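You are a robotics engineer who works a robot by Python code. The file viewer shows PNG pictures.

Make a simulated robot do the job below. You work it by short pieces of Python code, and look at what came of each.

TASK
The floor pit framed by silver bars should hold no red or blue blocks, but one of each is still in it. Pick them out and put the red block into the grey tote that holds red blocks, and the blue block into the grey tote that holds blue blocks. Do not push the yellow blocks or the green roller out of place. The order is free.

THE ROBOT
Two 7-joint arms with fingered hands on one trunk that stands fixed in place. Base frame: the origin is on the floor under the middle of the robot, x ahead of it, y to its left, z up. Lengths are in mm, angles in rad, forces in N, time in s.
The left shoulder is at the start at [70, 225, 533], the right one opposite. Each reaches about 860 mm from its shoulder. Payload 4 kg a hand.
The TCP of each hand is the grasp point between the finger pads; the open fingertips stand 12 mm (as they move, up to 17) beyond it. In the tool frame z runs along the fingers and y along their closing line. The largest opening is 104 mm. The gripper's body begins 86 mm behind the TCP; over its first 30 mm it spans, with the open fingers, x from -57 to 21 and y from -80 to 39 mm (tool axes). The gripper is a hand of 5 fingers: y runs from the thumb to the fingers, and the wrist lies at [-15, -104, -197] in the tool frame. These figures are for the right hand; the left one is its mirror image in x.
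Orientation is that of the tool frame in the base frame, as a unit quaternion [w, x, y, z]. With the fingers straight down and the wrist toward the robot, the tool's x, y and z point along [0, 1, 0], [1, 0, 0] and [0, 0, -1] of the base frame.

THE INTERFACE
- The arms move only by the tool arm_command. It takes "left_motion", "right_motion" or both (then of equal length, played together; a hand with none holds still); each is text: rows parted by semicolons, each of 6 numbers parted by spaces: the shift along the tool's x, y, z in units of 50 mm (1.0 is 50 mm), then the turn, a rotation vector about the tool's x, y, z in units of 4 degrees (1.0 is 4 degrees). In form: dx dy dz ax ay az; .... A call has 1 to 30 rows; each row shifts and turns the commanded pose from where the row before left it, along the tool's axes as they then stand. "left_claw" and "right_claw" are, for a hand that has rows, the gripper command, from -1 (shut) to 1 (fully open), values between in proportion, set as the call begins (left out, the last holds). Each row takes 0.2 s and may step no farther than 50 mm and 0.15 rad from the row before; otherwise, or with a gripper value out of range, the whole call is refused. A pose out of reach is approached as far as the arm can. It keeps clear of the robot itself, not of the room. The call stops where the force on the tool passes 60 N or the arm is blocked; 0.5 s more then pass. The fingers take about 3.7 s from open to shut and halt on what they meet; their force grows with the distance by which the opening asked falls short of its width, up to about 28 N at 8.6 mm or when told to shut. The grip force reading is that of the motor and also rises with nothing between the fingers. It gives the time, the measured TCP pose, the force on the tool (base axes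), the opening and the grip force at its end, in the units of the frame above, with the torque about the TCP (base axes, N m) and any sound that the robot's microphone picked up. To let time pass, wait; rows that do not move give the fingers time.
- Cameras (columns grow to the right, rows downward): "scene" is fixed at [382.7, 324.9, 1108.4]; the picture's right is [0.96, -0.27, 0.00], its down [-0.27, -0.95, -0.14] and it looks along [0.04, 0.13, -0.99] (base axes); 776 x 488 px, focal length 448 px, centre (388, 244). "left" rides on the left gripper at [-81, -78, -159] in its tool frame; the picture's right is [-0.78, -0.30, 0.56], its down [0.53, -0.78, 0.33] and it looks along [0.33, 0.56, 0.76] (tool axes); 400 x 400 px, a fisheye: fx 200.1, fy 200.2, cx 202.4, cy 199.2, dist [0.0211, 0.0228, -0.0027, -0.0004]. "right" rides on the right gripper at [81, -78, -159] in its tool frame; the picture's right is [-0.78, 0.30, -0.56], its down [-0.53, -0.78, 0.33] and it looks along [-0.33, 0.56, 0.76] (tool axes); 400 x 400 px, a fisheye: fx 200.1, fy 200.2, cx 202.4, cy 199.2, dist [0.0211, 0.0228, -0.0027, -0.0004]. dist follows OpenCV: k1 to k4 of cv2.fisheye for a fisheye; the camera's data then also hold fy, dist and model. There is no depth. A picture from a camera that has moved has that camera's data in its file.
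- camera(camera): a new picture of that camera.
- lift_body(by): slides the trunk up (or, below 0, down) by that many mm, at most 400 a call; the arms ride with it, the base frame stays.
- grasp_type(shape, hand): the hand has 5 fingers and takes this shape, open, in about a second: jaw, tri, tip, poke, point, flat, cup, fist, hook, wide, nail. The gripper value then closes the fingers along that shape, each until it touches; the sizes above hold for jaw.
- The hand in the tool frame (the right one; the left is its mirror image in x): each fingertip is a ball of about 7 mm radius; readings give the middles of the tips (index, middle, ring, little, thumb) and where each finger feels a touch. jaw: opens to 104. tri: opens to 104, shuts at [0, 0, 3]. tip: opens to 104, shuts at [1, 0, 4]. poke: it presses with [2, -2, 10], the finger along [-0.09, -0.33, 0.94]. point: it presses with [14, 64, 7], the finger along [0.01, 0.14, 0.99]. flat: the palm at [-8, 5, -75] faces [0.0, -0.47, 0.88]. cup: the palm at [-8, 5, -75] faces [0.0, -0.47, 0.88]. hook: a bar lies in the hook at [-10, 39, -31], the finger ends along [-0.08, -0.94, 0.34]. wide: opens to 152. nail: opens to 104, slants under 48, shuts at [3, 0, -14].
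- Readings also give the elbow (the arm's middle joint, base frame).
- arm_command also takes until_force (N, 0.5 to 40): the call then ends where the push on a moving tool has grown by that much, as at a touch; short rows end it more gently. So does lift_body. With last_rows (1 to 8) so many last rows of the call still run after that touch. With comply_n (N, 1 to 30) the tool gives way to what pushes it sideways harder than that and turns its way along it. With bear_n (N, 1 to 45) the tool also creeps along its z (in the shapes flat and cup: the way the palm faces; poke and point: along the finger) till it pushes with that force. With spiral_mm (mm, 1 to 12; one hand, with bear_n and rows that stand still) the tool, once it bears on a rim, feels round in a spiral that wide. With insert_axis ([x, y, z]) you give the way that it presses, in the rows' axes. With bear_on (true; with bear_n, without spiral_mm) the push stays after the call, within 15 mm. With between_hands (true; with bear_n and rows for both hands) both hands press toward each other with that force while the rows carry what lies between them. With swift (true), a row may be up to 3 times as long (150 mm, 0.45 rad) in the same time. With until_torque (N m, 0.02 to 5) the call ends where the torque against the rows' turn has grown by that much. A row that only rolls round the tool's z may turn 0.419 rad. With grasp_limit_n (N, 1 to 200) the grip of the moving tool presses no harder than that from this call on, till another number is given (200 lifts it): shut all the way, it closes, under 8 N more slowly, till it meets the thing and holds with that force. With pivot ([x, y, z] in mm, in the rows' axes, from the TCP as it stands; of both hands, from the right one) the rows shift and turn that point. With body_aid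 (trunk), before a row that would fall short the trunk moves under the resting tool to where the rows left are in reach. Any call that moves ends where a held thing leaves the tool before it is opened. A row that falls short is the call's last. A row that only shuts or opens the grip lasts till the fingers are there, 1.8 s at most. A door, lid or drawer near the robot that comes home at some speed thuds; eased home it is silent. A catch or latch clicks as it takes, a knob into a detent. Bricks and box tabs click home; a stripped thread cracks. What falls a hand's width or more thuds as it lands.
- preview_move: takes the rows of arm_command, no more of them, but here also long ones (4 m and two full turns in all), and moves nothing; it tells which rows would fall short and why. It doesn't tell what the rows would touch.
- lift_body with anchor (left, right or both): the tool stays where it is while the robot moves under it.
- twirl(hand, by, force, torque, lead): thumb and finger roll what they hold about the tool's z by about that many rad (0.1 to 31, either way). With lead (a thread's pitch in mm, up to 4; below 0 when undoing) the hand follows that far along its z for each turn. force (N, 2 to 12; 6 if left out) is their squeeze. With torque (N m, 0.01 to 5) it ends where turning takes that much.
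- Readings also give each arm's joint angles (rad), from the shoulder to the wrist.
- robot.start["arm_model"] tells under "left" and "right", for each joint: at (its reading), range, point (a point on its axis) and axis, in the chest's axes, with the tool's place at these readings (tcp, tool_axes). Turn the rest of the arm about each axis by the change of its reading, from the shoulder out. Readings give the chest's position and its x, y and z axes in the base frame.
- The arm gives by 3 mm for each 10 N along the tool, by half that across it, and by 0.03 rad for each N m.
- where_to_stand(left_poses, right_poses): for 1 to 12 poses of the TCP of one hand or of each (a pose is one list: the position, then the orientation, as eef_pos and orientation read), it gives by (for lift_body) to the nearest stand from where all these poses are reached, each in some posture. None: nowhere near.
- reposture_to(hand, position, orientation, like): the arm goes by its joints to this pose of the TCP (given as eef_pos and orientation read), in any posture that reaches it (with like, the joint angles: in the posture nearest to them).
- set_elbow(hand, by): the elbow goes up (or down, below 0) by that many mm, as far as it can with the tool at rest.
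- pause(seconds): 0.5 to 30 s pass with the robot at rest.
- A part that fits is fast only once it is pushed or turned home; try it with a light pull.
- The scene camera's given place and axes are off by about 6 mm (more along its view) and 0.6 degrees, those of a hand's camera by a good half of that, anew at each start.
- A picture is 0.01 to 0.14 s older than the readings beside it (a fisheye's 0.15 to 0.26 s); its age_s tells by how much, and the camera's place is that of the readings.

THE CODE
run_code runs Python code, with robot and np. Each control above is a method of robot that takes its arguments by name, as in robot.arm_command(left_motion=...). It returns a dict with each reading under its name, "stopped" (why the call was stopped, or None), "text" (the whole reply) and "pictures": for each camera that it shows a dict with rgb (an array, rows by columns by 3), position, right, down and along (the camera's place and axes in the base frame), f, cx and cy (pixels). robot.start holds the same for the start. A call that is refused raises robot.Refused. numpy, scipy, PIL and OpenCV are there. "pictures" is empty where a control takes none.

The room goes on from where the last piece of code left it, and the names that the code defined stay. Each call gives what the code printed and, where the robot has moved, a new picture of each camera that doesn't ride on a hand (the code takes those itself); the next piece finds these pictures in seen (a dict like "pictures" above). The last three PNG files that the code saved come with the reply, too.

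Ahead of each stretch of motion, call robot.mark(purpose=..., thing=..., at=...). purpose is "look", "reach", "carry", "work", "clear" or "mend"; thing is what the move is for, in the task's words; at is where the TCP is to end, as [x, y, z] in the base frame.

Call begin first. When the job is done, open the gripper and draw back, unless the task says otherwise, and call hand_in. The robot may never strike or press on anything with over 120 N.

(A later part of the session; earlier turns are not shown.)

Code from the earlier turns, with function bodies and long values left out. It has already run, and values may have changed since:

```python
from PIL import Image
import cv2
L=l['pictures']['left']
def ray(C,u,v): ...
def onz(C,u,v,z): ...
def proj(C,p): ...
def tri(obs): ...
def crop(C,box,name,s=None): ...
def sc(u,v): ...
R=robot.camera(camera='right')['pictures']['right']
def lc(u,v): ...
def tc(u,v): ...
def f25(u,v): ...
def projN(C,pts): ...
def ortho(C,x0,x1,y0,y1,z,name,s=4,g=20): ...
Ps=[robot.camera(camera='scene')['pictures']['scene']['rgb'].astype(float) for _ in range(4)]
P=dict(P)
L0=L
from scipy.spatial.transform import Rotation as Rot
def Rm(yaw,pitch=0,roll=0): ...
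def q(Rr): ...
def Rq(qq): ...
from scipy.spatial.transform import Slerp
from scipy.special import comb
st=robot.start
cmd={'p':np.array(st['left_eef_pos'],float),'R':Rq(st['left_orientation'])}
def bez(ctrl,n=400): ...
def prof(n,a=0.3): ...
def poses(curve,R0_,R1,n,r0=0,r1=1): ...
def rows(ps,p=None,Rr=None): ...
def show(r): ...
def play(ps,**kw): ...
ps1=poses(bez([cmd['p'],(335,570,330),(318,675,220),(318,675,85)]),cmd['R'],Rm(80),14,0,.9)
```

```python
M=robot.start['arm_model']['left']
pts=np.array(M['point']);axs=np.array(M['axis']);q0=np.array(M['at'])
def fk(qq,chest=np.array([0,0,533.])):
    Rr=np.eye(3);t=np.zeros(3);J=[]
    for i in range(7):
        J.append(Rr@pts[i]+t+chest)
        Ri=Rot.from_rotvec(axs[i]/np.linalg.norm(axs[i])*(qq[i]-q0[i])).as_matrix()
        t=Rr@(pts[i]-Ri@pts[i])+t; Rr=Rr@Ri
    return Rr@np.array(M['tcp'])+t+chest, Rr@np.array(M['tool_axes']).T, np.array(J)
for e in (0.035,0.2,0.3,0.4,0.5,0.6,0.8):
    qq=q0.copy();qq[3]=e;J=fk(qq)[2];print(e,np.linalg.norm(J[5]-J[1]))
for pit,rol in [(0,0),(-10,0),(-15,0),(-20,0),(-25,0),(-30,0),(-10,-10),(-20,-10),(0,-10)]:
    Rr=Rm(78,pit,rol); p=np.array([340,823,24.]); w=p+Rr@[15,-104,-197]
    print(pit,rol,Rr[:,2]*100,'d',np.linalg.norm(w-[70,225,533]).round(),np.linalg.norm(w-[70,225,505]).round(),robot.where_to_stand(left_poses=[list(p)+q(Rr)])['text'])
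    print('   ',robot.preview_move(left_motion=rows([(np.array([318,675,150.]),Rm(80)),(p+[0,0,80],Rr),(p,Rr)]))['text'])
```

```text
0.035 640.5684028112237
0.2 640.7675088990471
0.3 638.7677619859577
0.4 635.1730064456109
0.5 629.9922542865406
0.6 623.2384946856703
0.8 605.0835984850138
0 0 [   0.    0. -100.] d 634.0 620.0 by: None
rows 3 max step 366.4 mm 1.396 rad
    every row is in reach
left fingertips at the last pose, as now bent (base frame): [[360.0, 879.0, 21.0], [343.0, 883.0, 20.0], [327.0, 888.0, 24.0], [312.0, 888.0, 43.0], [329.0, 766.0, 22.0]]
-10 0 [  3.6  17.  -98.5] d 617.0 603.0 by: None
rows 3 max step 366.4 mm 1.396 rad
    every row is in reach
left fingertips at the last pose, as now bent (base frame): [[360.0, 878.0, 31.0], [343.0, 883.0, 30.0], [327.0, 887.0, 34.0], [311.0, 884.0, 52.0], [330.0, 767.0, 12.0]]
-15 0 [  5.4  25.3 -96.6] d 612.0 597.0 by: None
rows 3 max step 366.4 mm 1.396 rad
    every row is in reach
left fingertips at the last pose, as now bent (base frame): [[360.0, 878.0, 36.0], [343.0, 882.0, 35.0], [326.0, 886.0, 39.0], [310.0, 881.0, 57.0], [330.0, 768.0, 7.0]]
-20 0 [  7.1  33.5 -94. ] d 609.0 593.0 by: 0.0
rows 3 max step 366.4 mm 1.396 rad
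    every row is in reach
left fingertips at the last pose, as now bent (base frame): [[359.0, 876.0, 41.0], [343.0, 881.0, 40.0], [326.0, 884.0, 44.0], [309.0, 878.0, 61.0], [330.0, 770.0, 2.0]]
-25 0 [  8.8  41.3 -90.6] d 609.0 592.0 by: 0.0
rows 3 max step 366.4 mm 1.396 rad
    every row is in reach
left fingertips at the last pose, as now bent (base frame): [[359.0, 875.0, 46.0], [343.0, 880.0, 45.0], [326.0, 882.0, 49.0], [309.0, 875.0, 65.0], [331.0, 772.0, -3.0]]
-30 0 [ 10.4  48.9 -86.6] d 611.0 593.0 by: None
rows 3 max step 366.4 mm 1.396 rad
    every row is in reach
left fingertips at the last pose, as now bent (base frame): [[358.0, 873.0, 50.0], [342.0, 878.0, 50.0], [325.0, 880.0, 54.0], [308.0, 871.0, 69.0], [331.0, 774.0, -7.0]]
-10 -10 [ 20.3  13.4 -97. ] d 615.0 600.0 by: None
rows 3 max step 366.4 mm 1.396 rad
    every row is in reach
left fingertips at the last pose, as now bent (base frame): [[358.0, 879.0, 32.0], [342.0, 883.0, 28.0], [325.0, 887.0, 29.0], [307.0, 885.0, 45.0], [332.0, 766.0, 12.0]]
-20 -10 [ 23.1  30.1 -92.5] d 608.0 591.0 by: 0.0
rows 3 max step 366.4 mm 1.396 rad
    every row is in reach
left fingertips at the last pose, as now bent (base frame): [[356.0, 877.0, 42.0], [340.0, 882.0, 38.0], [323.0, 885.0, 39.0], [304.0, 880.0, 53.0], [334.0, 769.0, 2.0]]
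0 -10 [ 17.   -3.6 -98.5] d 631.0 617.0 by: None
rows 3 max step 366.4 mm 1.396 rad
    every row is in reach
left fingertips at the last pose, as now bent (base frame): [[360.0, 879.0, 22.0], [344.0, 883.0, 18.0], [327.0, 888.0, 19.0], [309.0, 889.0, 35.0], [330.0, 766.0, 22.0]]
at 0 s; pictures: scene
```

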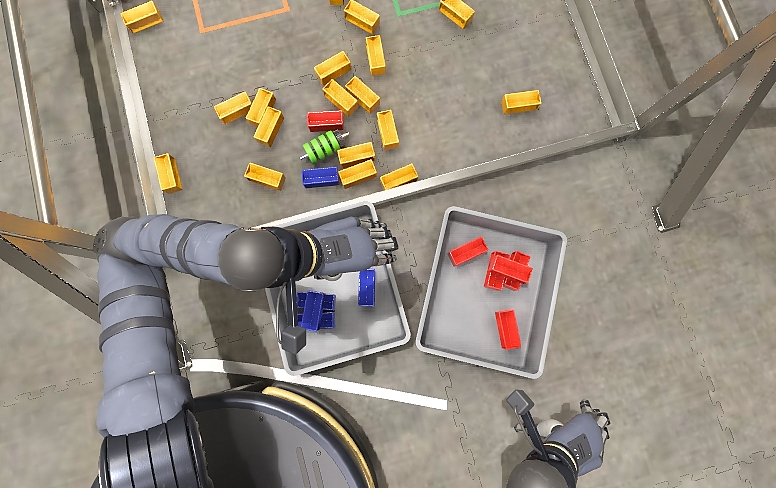

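```python
robot.mark(purpose='reach',thing='blue block',at=[320,676,24])
r=robot.grasp_type(shape='tri',hand='left'); show(r)
ps1=poses(bez([cmd['p'],(335,570,330),(320,676,220),(320,676,90)]),cmd['R'],Rm(80),15,0,.92)
r=play(ps1,left_claw=0.0); r1=r
def lcam(n=4):
    a=[robot.camera(camera='left')['pictures']['left'] for _ in range(n+1)][1:]
    C=dict(a[-1]); C['rgb']=np.mean([x['rgb'].astype(float) for x in a],0).round().astype('u1'); return C
L1=lcam(); crop(L1,(0,0,400,400),'left.png',3)
print({k:v for k,v in L1.items() if k!='rgb'})
a=ortho(L1,220,500,590,900,38,'o1.png',3.5)
```

```text
stopped None
time 0.9
left_eef_pos [355.4, 405.9, 395.6]
left_orientation [-0.001, 0.707, 0.707, -0.001]
left_contact_force [0.4, 0.1, -0.3]
left_torque [0.01, 0.02, 0.04]
left_gripper_width 102.2
left_gripper_force 0.1
left_shape tri
left_fingertips [[-8.8, 58.2, 3.2], [9.2, 59.0, 3.3], [25.2, -7.3, -49.4], [36.4, -7.5, -56.9], [-0.1, -58.9, 2.5]]
left_joint angles [-0.422, 1.107, 0.963, 2.388, 1.314, -1.627, 0.41]
left_elbow [25.9, 527.8, 406.5]
chest position [1.4, 0.1, 532.4]
rows 15 max step 38.9 mm 0.136 rad
stopped None
time 4.3
left_eef_pos [322.6, 678.6, 90.4]
left_orientation [0.0, 0.088, 0.996, 0.002]
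left_contact_force [-0.1, 0.3, 0.9]
left_torque [0.01, 0.01, 0.0]
left_gripper_width 51.9
left_gripper_force 0.0
left_shape tri
left_fingertips [[-9.2, 33.0, 4.7], [9.4, 33.1, 4.1], [25.1, -6.9, -54.7], [37.5, -7.7, -62.0], [0.2, -33.7, 2.5]]
left_joint angles [-0.3, 0.667, 0.548, 1.566, 0.171, -1.265, 1.04]
left_elbow [11.9, 437.3, 288.7]
left joints allow a turn about the tool's z of [2.443, -2.094]
chest position [1.4, 0.1, 532.4]
chest axes: [[1.0, 0.0, -0.0002], [0.0, 1.0, -0.0003], [0.0002, 0.0003, 1.0]]
{'position': array([387.3, 584.4, 248. ]), 'right': array([ 0.7, -0.4, -0.6]), 'down': array([-0.7, -0.7, -0.3]), 'along': array([-0.2,  0.6, -0.8]), 'f': 200.1, 'cx': 202.4, 'cy': 199.2, 'fy': 200.2, 'dist': array([ 0.,  0., -0., -0.]), 'model': 'fisheye', 'age_s': 0.225}
at 4 s; pictures: scene, left.png, o1.png
```

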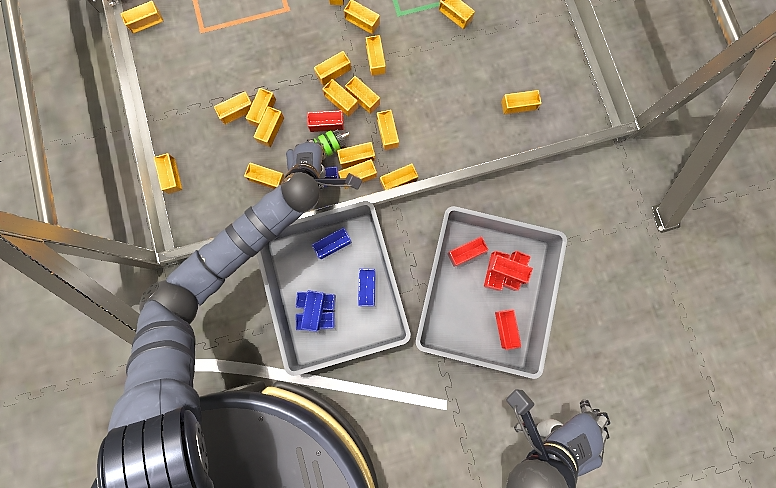

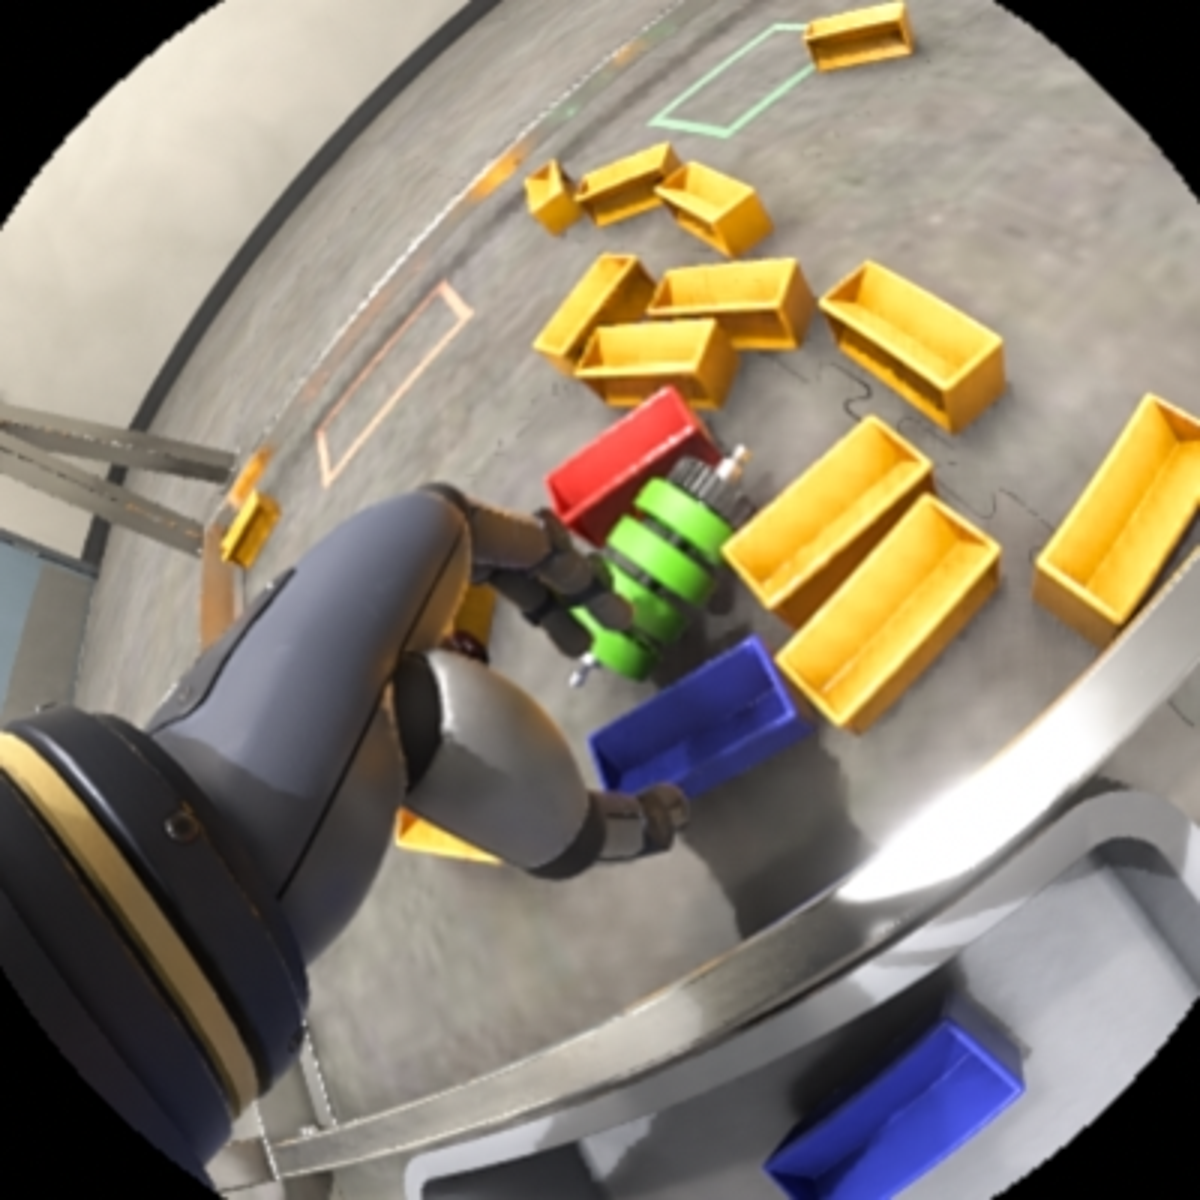

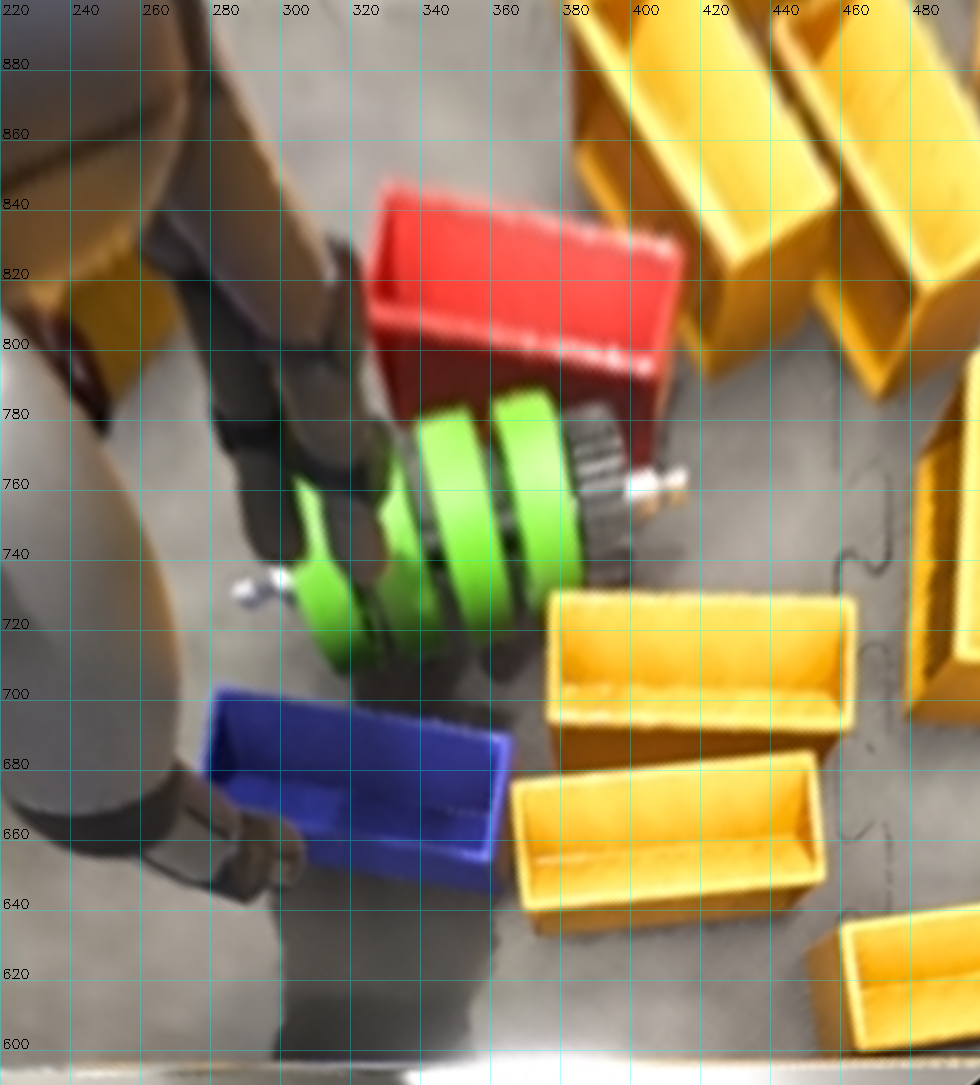

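```python
def overlay(C,box,name,balls=(),polys=(),s=None):
    w=box[2]-box[0];h=box[3]-box[1]; s=s or int(1150/max(w,h))
    im=np.array(Image.fromarray(C['rgb']).crop(box).resize((w*s,h*s),Image.BICUBIC))
    im=(255*(im/255.)**0.7).astype('u1')
    f=lambda p:(proj(C,p)-box[:2]+.5)*s-.5
    for p,rad in balls:
        c=f(p); d=np.array(p)-C['position']; n=np.cross(d,[0,0,1.]); n/=np.linalg.norm(n)
        cv2.circle(im,tuple(int(x) for x in c),int(np.linalg.norm(f(p+n*rad)-c)),(0,255,255),1)
    for pl in polys:
        pp=np.concatenate([np.linspace(pl[i],pl[i+1],8) for i in range(len(pl)-1)])
        cv2.polylines(im,[np.array([f(p) for p in pp]).round().astype('i4')],False,(255,255,255),1)
    Image.fromarray(im).save(name); return s
def tips(r): return np.array(r['left_eef_pos'])+np.array(r['left_fingertips'])@Rq(r['left_orientation']).T
T=tips(r1); print(T)
Rr=Rq(r1['left_orientation']); print(Rr.T@(L1['position']-r1['left_eef_pos']), [1000*Rr.T@L1[k] for k in('right','down','along')])
Rr=Rq(st['left_orientation']); print(Rr.T@(L0['position']-st['left_eef_pos']), [1000*Rr.T@L0[k] for k in('right','down','along')])
print(overlay(L1,(170,170,290,290),'l1.png',[(T[i],7) for i in(0,1,4)]))
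print(robot.camera(camera='left')['text'])
print(r1['text'])
```

```text
[[337.4 709.5  85.8]
 [319.2 712.9  86.4]
 [296.7 676.  145.1]
 [284.3 677.3 152.4]
 [316.5 645.5  87.8]]
[ -80.2  -80.8 -158. ] [array([-776.9, -296.8,  555.3]), array([ 534.3, -777.5,  331.8]), array([333.3, 554.4, 762.5])]
[ -82.3  -79.7 -158.1] [array([-776.2, -296.2,  556.7]), array([ 536. , -774.9,  335.1]), array([332. , 558.6, 760.1])]
9
taken
time: 4.3
left_eef_pos: [322.6, 678.6, 90.4]
left_orientation: [0.0, 0.088, 0.996, 0.002]
left_contact_force: [-0.1, 0.3, 0.9]
left_torque: [0.01, 0.01, 0.0]
left_gripper_width: 51.9
left_gripper_force: 0.0
left_shape: tri
left_fingertips: [[-9.2, 33.0, 4.7], [9.4, 33.1, 4.1], [25.1, -6.9, -54.7], [37.5, -7.7, -62.0], [0.2, -33.7, 2.5]]
left_joint angles: [-0.3, 0.667, 0.548, 1.566, 0.171, -1.265, 1.04]
left_elbow: [11.9, 437.3, 288.7]
right_eef_pos: [605.5, 76.2, 317.6]
right_orientation: [-0.001, 0.708, 0.707, -0.001]
right_contact_force: [-0.7, -0.7, -0.9]
right_torque: [0.0, -0.04, 0.0]
right_gripper_width: 103.9
right_gripper_force: 0.0
right_shape: jaw
right_fingertips: [[5.8, 57.7, 2.6], [-10.5, 59.0, 3.6], [-28.1, 59.0, 0.2], [-43.1, 56.5, -18.9], [-0.4, -60.0, 2.2]]
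right_joint angles: [1.382, 0.07, -1.372, 1.389, 0.735, -1.518, 1.255]
right_elbow: [395.8, -230.2, 476.8]
left joints allow a turn about the tool's z of: [2.443, -2.094]
trunk travel left (down, up): [-28.0, 912.0]
chest position: [1.4, 0.1, 532.4]
chest axes: [[1.0, 0.0, -0.0002], [0.0, 1.0, -0.0003], [0.0002, 0.0003, 1.0]]
at 4 s; pictures: l1.png
```

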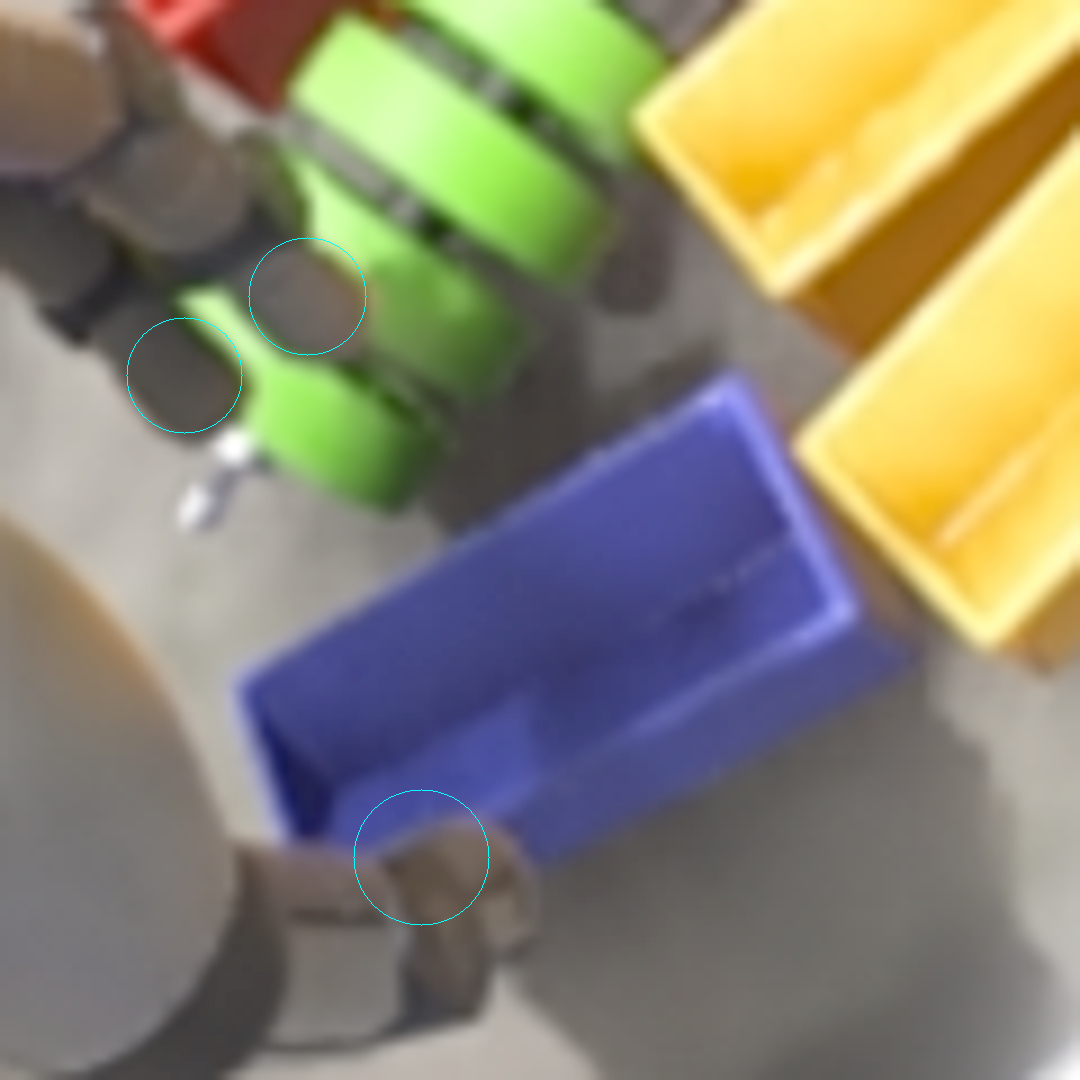

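```python
Rr=Rq(r1['left_orientation']); p1=np.array(r1['left_eef_pos'])
def intool(C,u,v,x):
    d=Rr.T@ray(C,u,v); o=Rr.T@(C['position']-p1); return o+d*(x-o[0])/d[0]
def side(C,x,name,s=7,y0=-90,y1=80,z0=-110,z1=30):
    Y,Z=np.meshgrid(np.arange(y0,y1,1/s),np.arange(z0,z1,1/s))
    u,v=projN(C,np.stack([Y*0+x,Y,Z],-1)@Rr.T+p1)
    im=cv2.remap(np.ascontiguousarray(C['rgb']),u.astype('f4'),v.astype('f4'),cv2.INTER_CUBIC)
    im=(255*(im/255.)**0.7).astype('u1');o=im.copy()
    for y in range(y0,y1,10): cv2.line(o,((y-y0)*s,0),((y-y0)*s,2000),(0,255,255),1)
    for z in range(z0,z1,10): cv2.line(o,(0,(z-z0)*s),(2000,(z-z0)*s),(0,255,255),1)
    im=cv2.addWeighted(im,.7,o,.3,0)
    for y in range(y0,y1,10): cv2.putText(im,str(y),((y-y0)*s+2,14),0,.45,(255,255,0),1)
    for z in range(z0,z1,10): cv2.putText(im,str(z),(2,(z-z0)*s-2),0,.45,(255,255,0),1)
    Image.fromarray(im).save(name)
side(L1,-9,'s1.png'); side(L1,0,'s2.png')
def c3(u,v): return ((u+.5)/3-.5,(v+.5)/3-.5)
print(onz(L1,*c3(576,681),25.4),onz(L1,*c3(742,452),25.4))
print(tri([(L1,*c3(576,681)),(L0,*lc(580,685))]),tri([(L1,*c3(742,452)),(L0,*lc(378,298))]))
for a,b in [((587,740),(655,678)),((755,633),(603,365)),((545,478),(255,622)),((670,386),(222,345)),((565,523),(345,615))]:
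    print(tri([(L1,*c3(*a)),(L0,*lc(*b))]))
a=ortho(L1,260,440,640,860,25.4,'o1.png',5,10)
```

```text
[283.9 738.6  25.4] [415.3 772.2  25.4]
(array([280.7, 744. ,  19.6]), [array([-0.6, -0.5]), array([ 0.3, -0.2])]) (array([418.7, 796. ,  -1.6]), [array([-0.3, -0.3]), array([ 0.2, -0.1])])
(array([276.8, 708.2,  31.5]), [array([-1.1, -0.7]), array([ 0.5, -0.3])])
(array([365.5, 692.7,  34. ]), [array([-0.6, -0.2]), array([ 0.2, -0.2])])
(array([327.1, 859.8,  26.9]), [array([0.1, 0.3]), array([-0.2, -0. ])])
(array([416.6, 842.4,  26.7]), [array([-0. , -0.4]), array([0.2, 0.1])])
(array([321.2, 824.7,  22.4]), [array([0.1, 0.2]), array([-0.1, -0. ])])
at 4 s; pictures: s1.png, s2.png, o1.png
```

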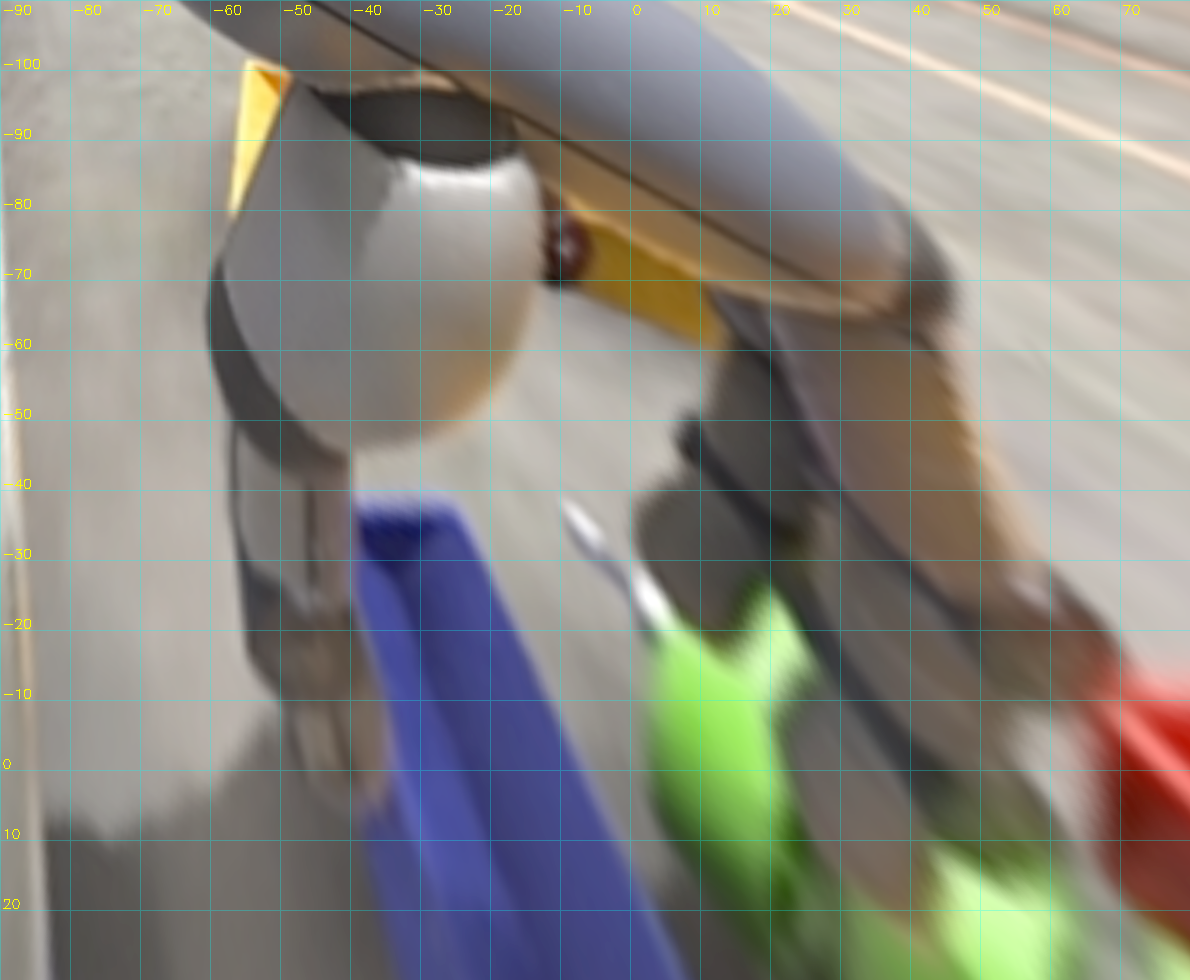

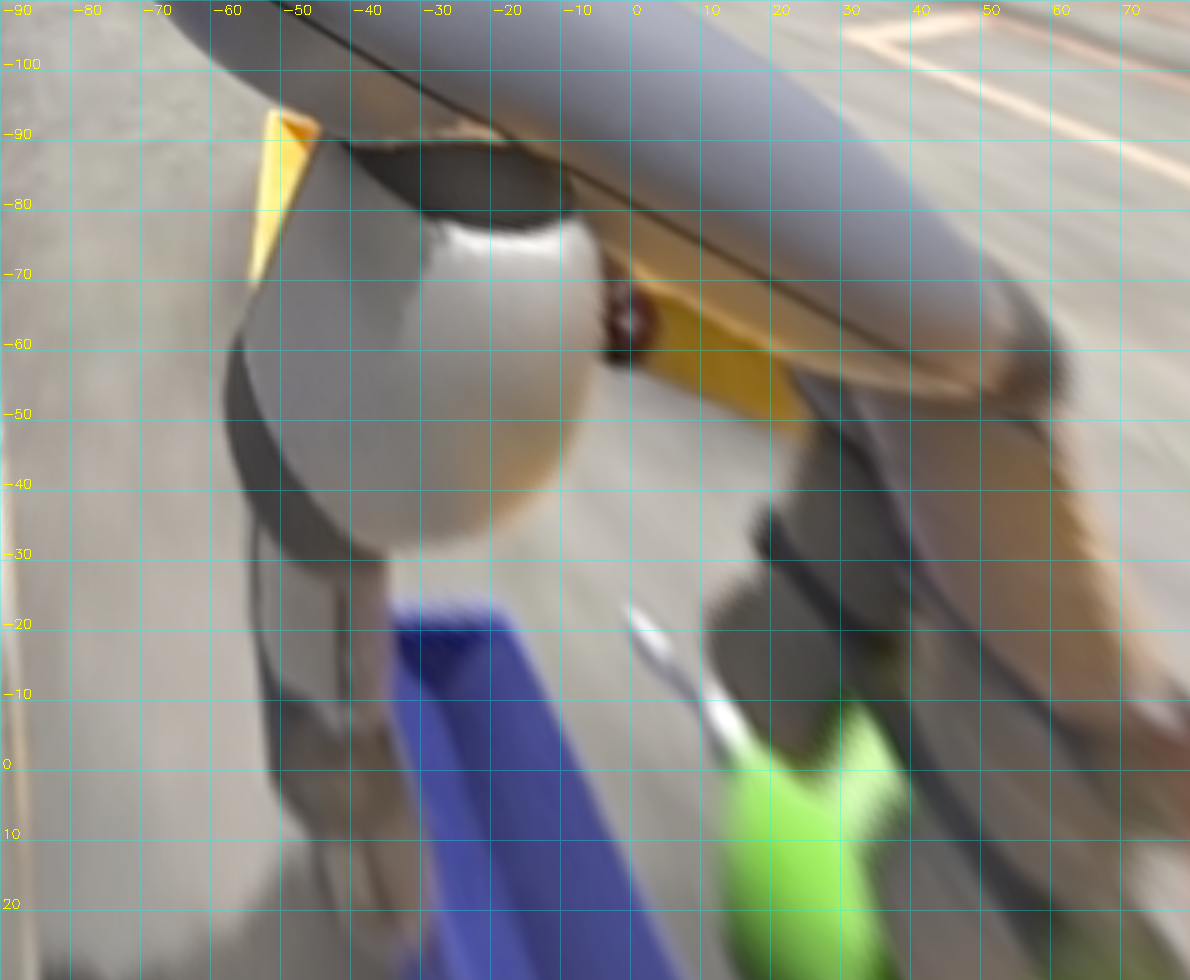

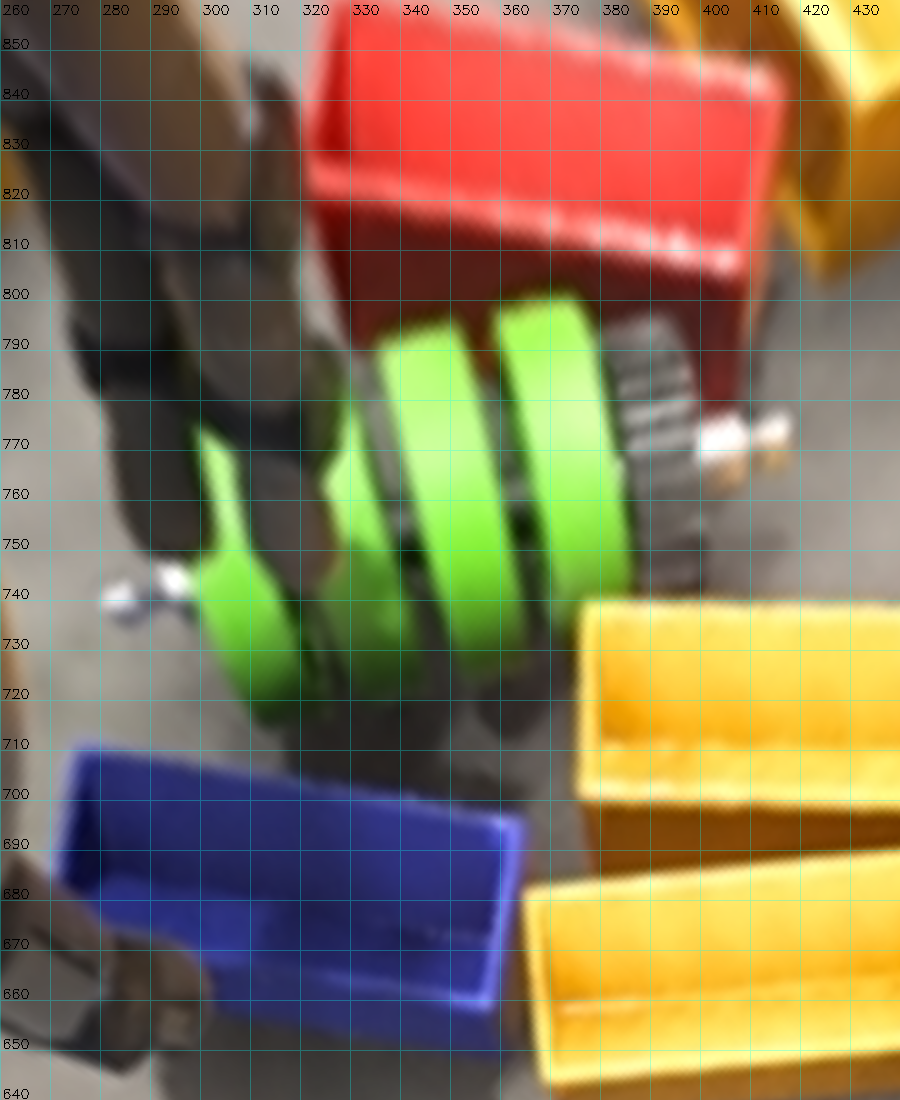

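```python
robot.mark(purpose='reach',thing='blue block',at=[334,674,27])
tgt=np.array([334,674.4,27])
ps=poses(bez([cmd['p'],tgt+[0,0,52],tgt+[0,0,40],tgt]),cmd['R'],Rm(80.5),8)
r=play(ps,left_claw=-0.095,until_force=6); r2=r
L2=lcam(); T=tips(r2)
print(T, L2['position'])
overlay(L2,(130,130,310,310),'l1.png',[(T[i],7) for i in(0,1,4)])
a=ortho(L2,220,500,590,900,38,'o1.png',3.5)
```

```text
rows 8 max step 11.3 mm 0.001 rad
stopped None
time 7.5
left_eef_pos [336.3, 674.4, 26.7]
left_orientation [0.0, 0.083, 0.997, 0.0]
left_contact_force [-0.5, 0.2, 0.6]
left_torque [0.04, 0.0, -0.02]
left_gripper_width 46.4
left_gripper_force 0.1
left_shape tri
left_fingertips [[-7.9, 30.3, 3.7], [8.6, 31.4, 4.1], [25.1, -6.9, -54.7], [35.8, -8.5, -62.5], [0.6, -31.8, 3.0]]
left_joint angles [-0.201, 0.625, 0.431, 1.367, 0.084, -1.115, 1.098]
left_elbow [34.4, 428.0, 274.5]
left joints allow a turn about the tool's z of [0.873, -1.571]
chest position [1.4, 0.1, 532.4]
chest axes: [[1.0, 0.0, -0.0001], [0.0, 1.0, -0.0003], [0.0001, 0.0003, 1.0]]
[[349.1 703.   23. ]
 [333.  706.8  22.6]
 [310.4 671.7  81.4]
 [299.6 671.9  89.2]
 [330.5 643.1  23.7]] [399.9 582.8 183.9]
at 7 s; pictures: scene, l1.png, o1.png
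```

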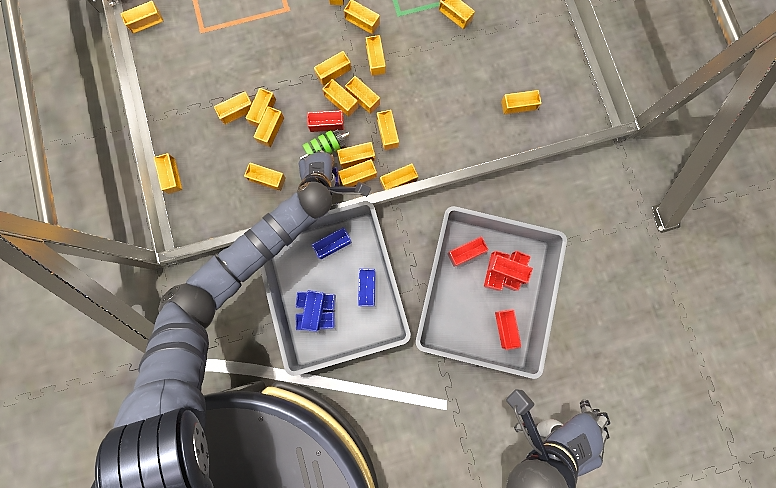

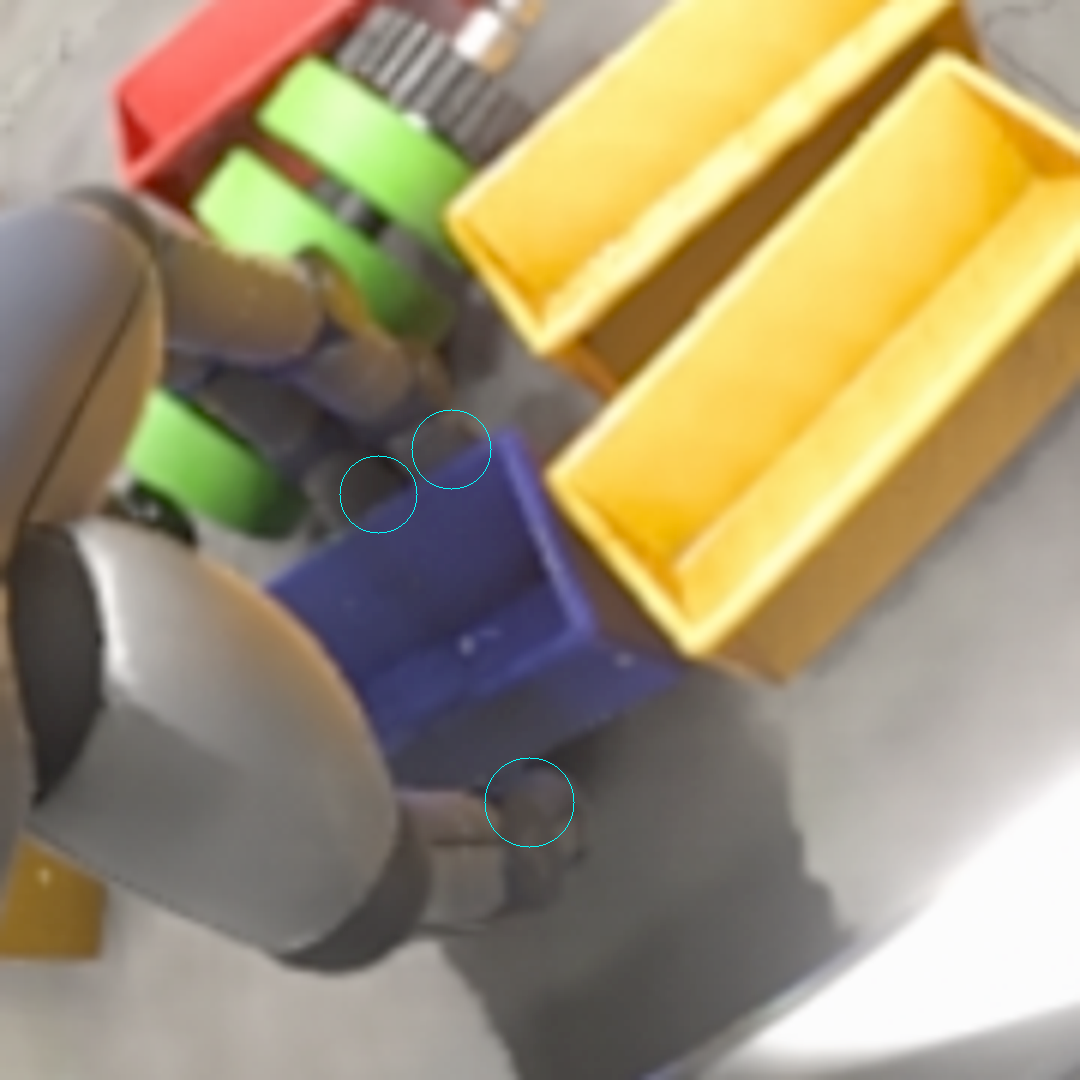

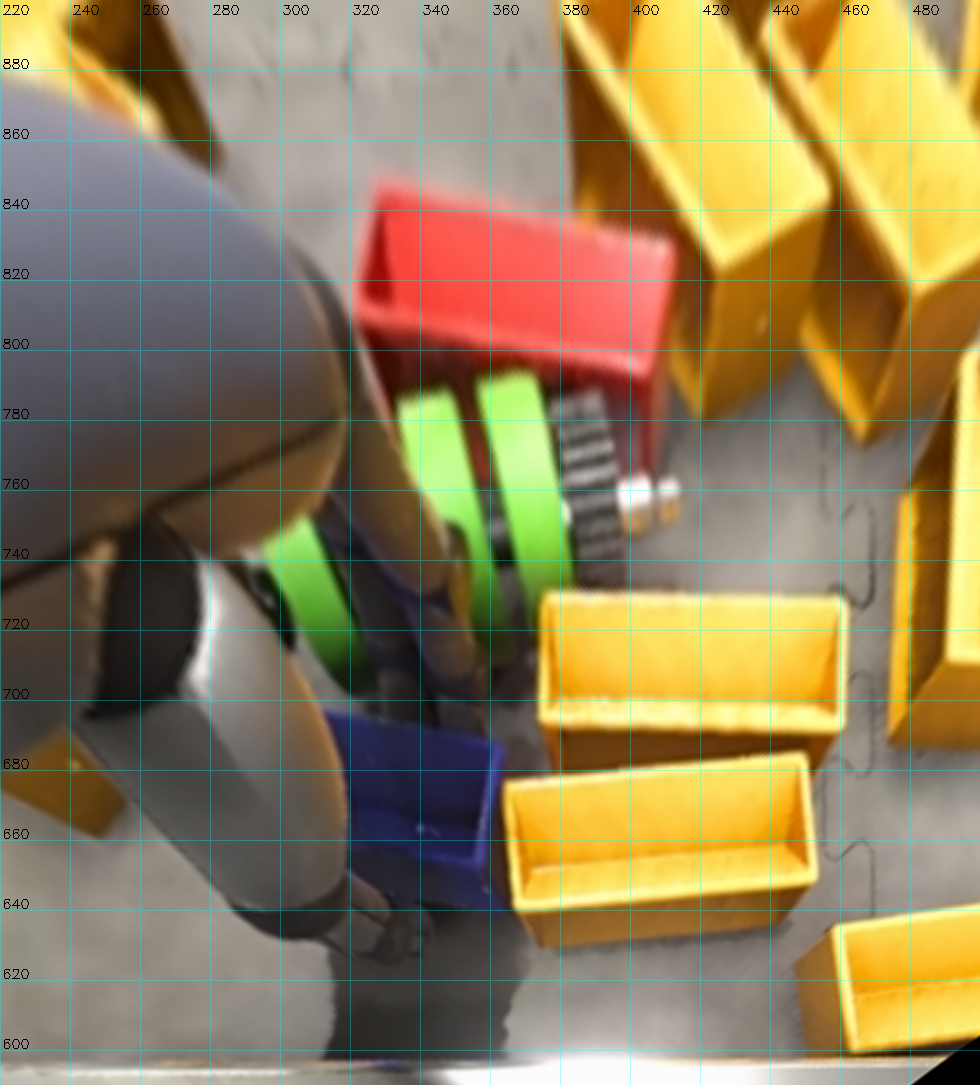

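```python
r=robot.arm_command(left_motion='0 0 0 0 0 0',left_claw=-1,grasp_limit_n=14); r3=r
print('\n'.join(l for l in r['text'].splitlines() if not l.startswith('right')))
L3=lcam(); T=tips(r3)
overlay(L3,(130,130,310,310),'l1.png',[(T[i],7) for i in(0,1,4)])
a=ortho(L3,220,500,590,900,38,'o1.png',3.5)
S=robot.camera(camera='scene')['pictures']['scene']
a=ortho(S,120,460,210,590,41,'o2.png',2.5)
```

```text
time: 9.4
left_eef_pos: [336.2, 674.6, 26.9]
left_orientation: [0.0, 0.083, 0.997, 0.0]
left_contact_force: [0.1, -0.1, -0.2]
left_mean force: [0.04, 0.01, 0.16]
left_torque: [-0.02, 0.01, 0.0]
left_gripper_width: 18.4
left_gripper_force: 13.6
left_shape: tri
left_fingertips: [[-8.9, 14.5, 2.4], [9.1, 11.4, 3.4], [24.8, -7.0, -60.7], [36.3, -6.8, -66.5], [0.5, -14.2, 2.0]]
left_touch: [[-9.3, 18.6, -10.5], [8.8, 8.2, -1.2], -, -, [-1.1, -16.0, -6.8]]
left_joint angles: [-0.201, 0.625, 0.431, 1.368, 0.084, -1.115, 1.098]
left_elbow: [34.4, 428.0, 274.5]
left joints allow a turn about the tool's z of: [0.873, -1.571]
trunk travel left (down, up): [-28.0, 912.0]
chest position: [1.4, 0.1, 532.4]
chest axes: [[1.0, 0.0, -0.0002], [0.0, 1.0, -0.0003], [0.0002, 0.0003, 1.0]]
at 9 s; pictures: scene, l1.png, o1.png, o2.png
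```

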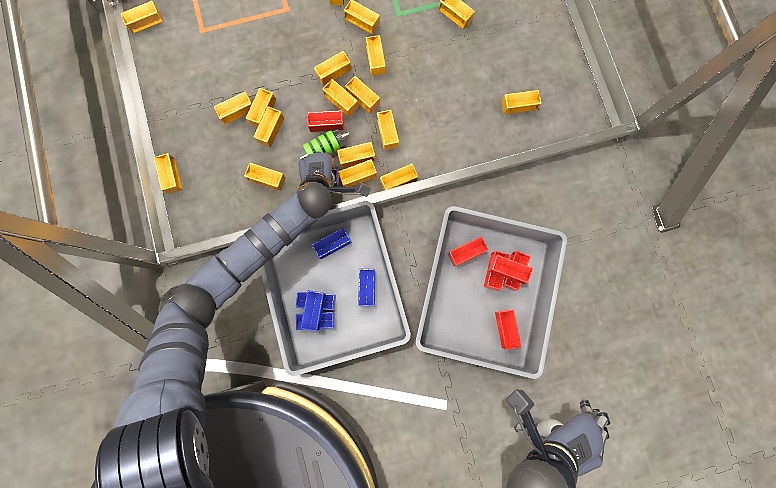

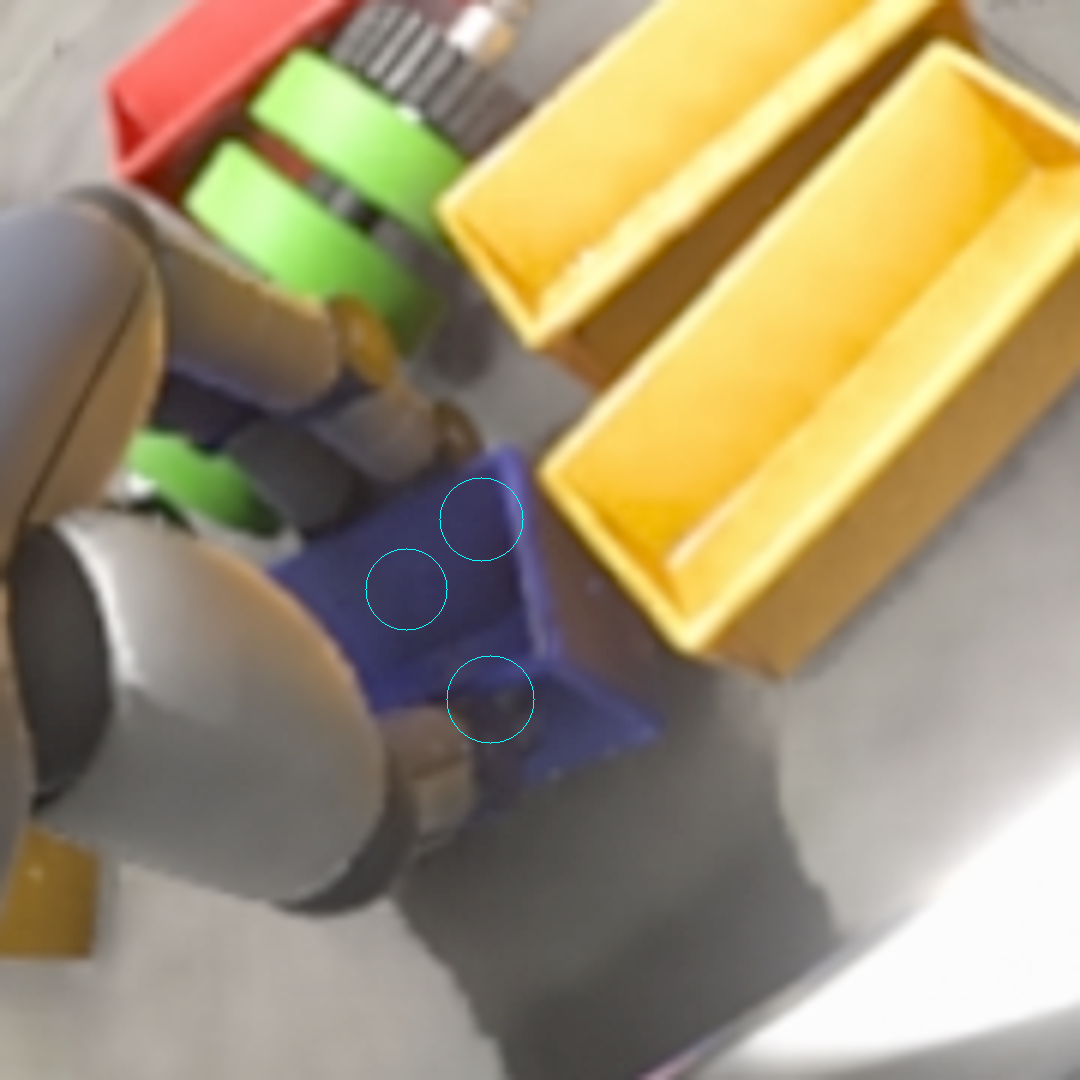

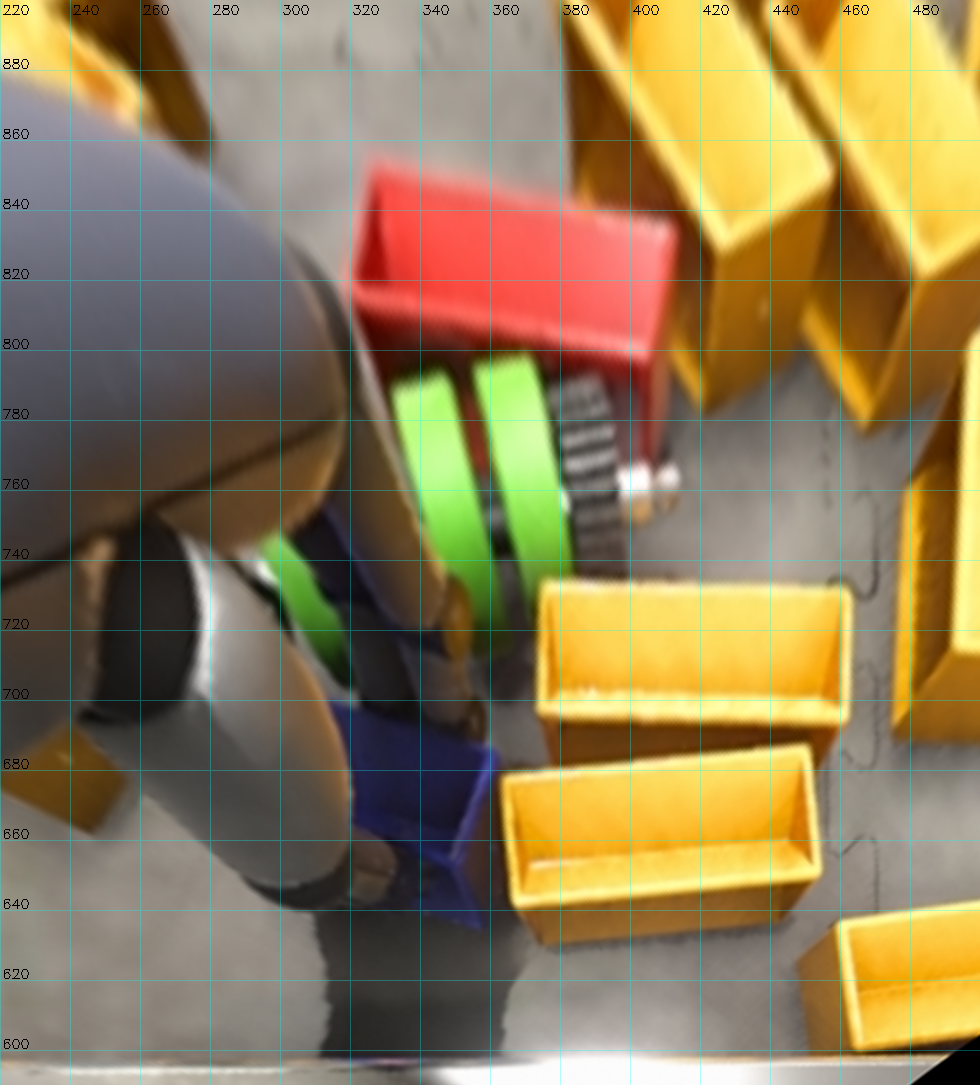

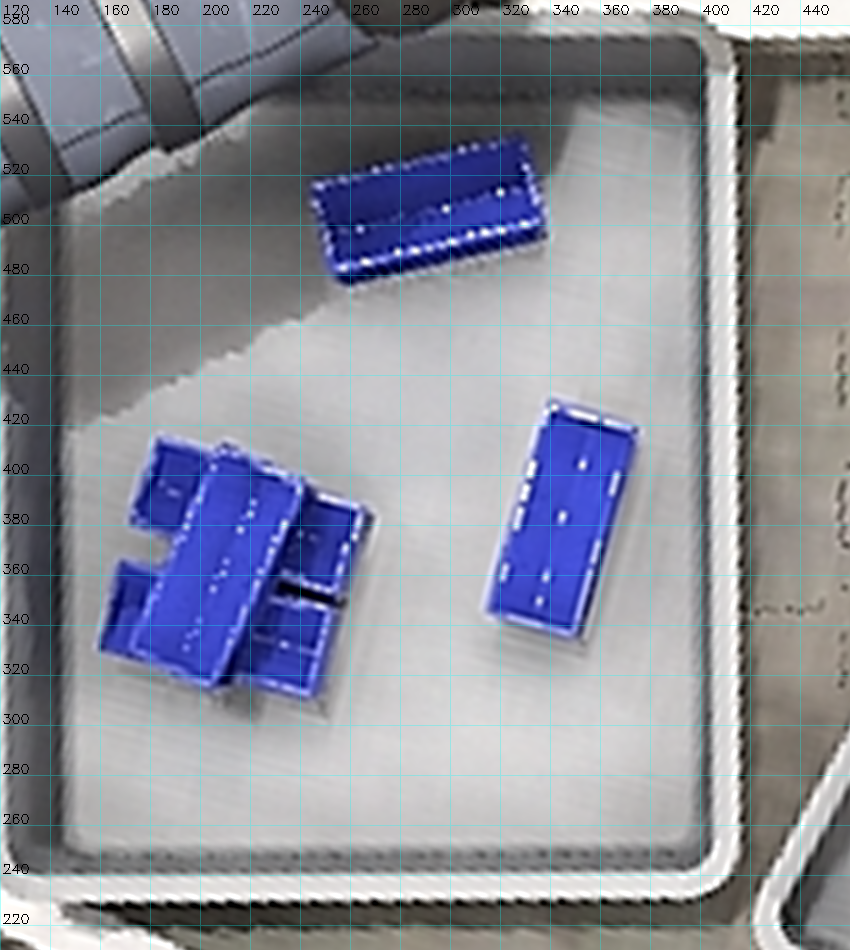

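```python
robot.mark(purpose='carry',thing='blue block',at=[297,429,30])
c=bez([cmd['p'],cmd['p']+[0,-4,130],(330,655,250),(297,429,270),(297,429,190),(297,429,85)])
ps=poses(c,cmd['R'],Rm(91),16,.2,.85)
print(np.array([p for p,_ in ps]))
pv=robot.preview_move(left_motion=rows(ps))['text']; print(pv)
if pv.startswith('every row') and all(p[2]>165 for p in c if 505<p[1]<605):
    r=play(ps); r4=r
    L4=lcam(); T=tips(r4)
    overlay(L4,(80,80,360,360),'l1.png',[(T[i],7) for i in(0,1,4)])
    a=ortho(L4,180,420,320,560,41,'o1.png',4)
    a=ortho(L4,180,420,320,560,96,'o2.png',4)
```

```text
[[334.  674.1  36.4]
 [333.9 673.3  52.8]
 [333.6 671.2  76.2]
 [332.8 666.  106.1]
 [330.9 653.7 141.2]
 [327.5 632.2 174. ]
 [322.9 602.3 199.3]
 [317.5 566.8 215.5]
 [311.7 528.3 221.5]
 [306.  489.8 215.7]
 [301.1 456.7 195.3]
 [298.3 437.5 163.8]
 [297.3 430.9 134.2]
 [297.  429.3 110.9]
 [297.  429.   94.4]
 [297.  429.   85. ]]
rows 16 max step 39.4 mm 0.024 rad
every row is in reach
left fingertips at the last pose, as now bent (base frame): [[306.0, 444.0, 82.0], [289.0, 440.0, 82.0], [273.0, 422.0, 145.0], [262.0, 422.0, 151.0], [298.0, 415.0, 83.0]]
rows 16 max step 39.4 mm 0.024 rad
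stopped None
time 13.3
left_eef_pos [298.3, 430.1, 83.3]
left_orientation [0.0, -0.008, 1.0, -0.002]
left_contact_force [-0.6, 0.3, -1.3]
left_torque [0.0, 0.0, 0.0]
left_gripper_width 18.4
left_gripper_force 14.1
left_shape tri
left_fingertips [[-8.9, 14.5, 2.4], [8.6, 11.0, 1.6], [24.9, -5.2, -65.5], [36.5, -5.4, -70.7], [-0.5, -13.7, 2.2]]
left_touch [[-8.7, 19.4, -10.7], [10.1, 7.7, 2.2], None, None, [0.1, -16.4, -6.6]]
left_joint angles [-0.353, 0.84, -0.182, 2.129, 0.117, -1.831, 2.051]
left_elbow [12.1, 467.5, 317.6]
left joints allow a turn about the tool's z of [1.571, -0.873]
chest position [1.4, 0.2, 532.4]
chest axes: [[1.0, 0.0, -0.0002], [0.0, 1.0, -0.0003], [0.0002, 0.0003, 1.0]]
at 13 s; pictures: scene, l1.png, o1.png, o2.png
```

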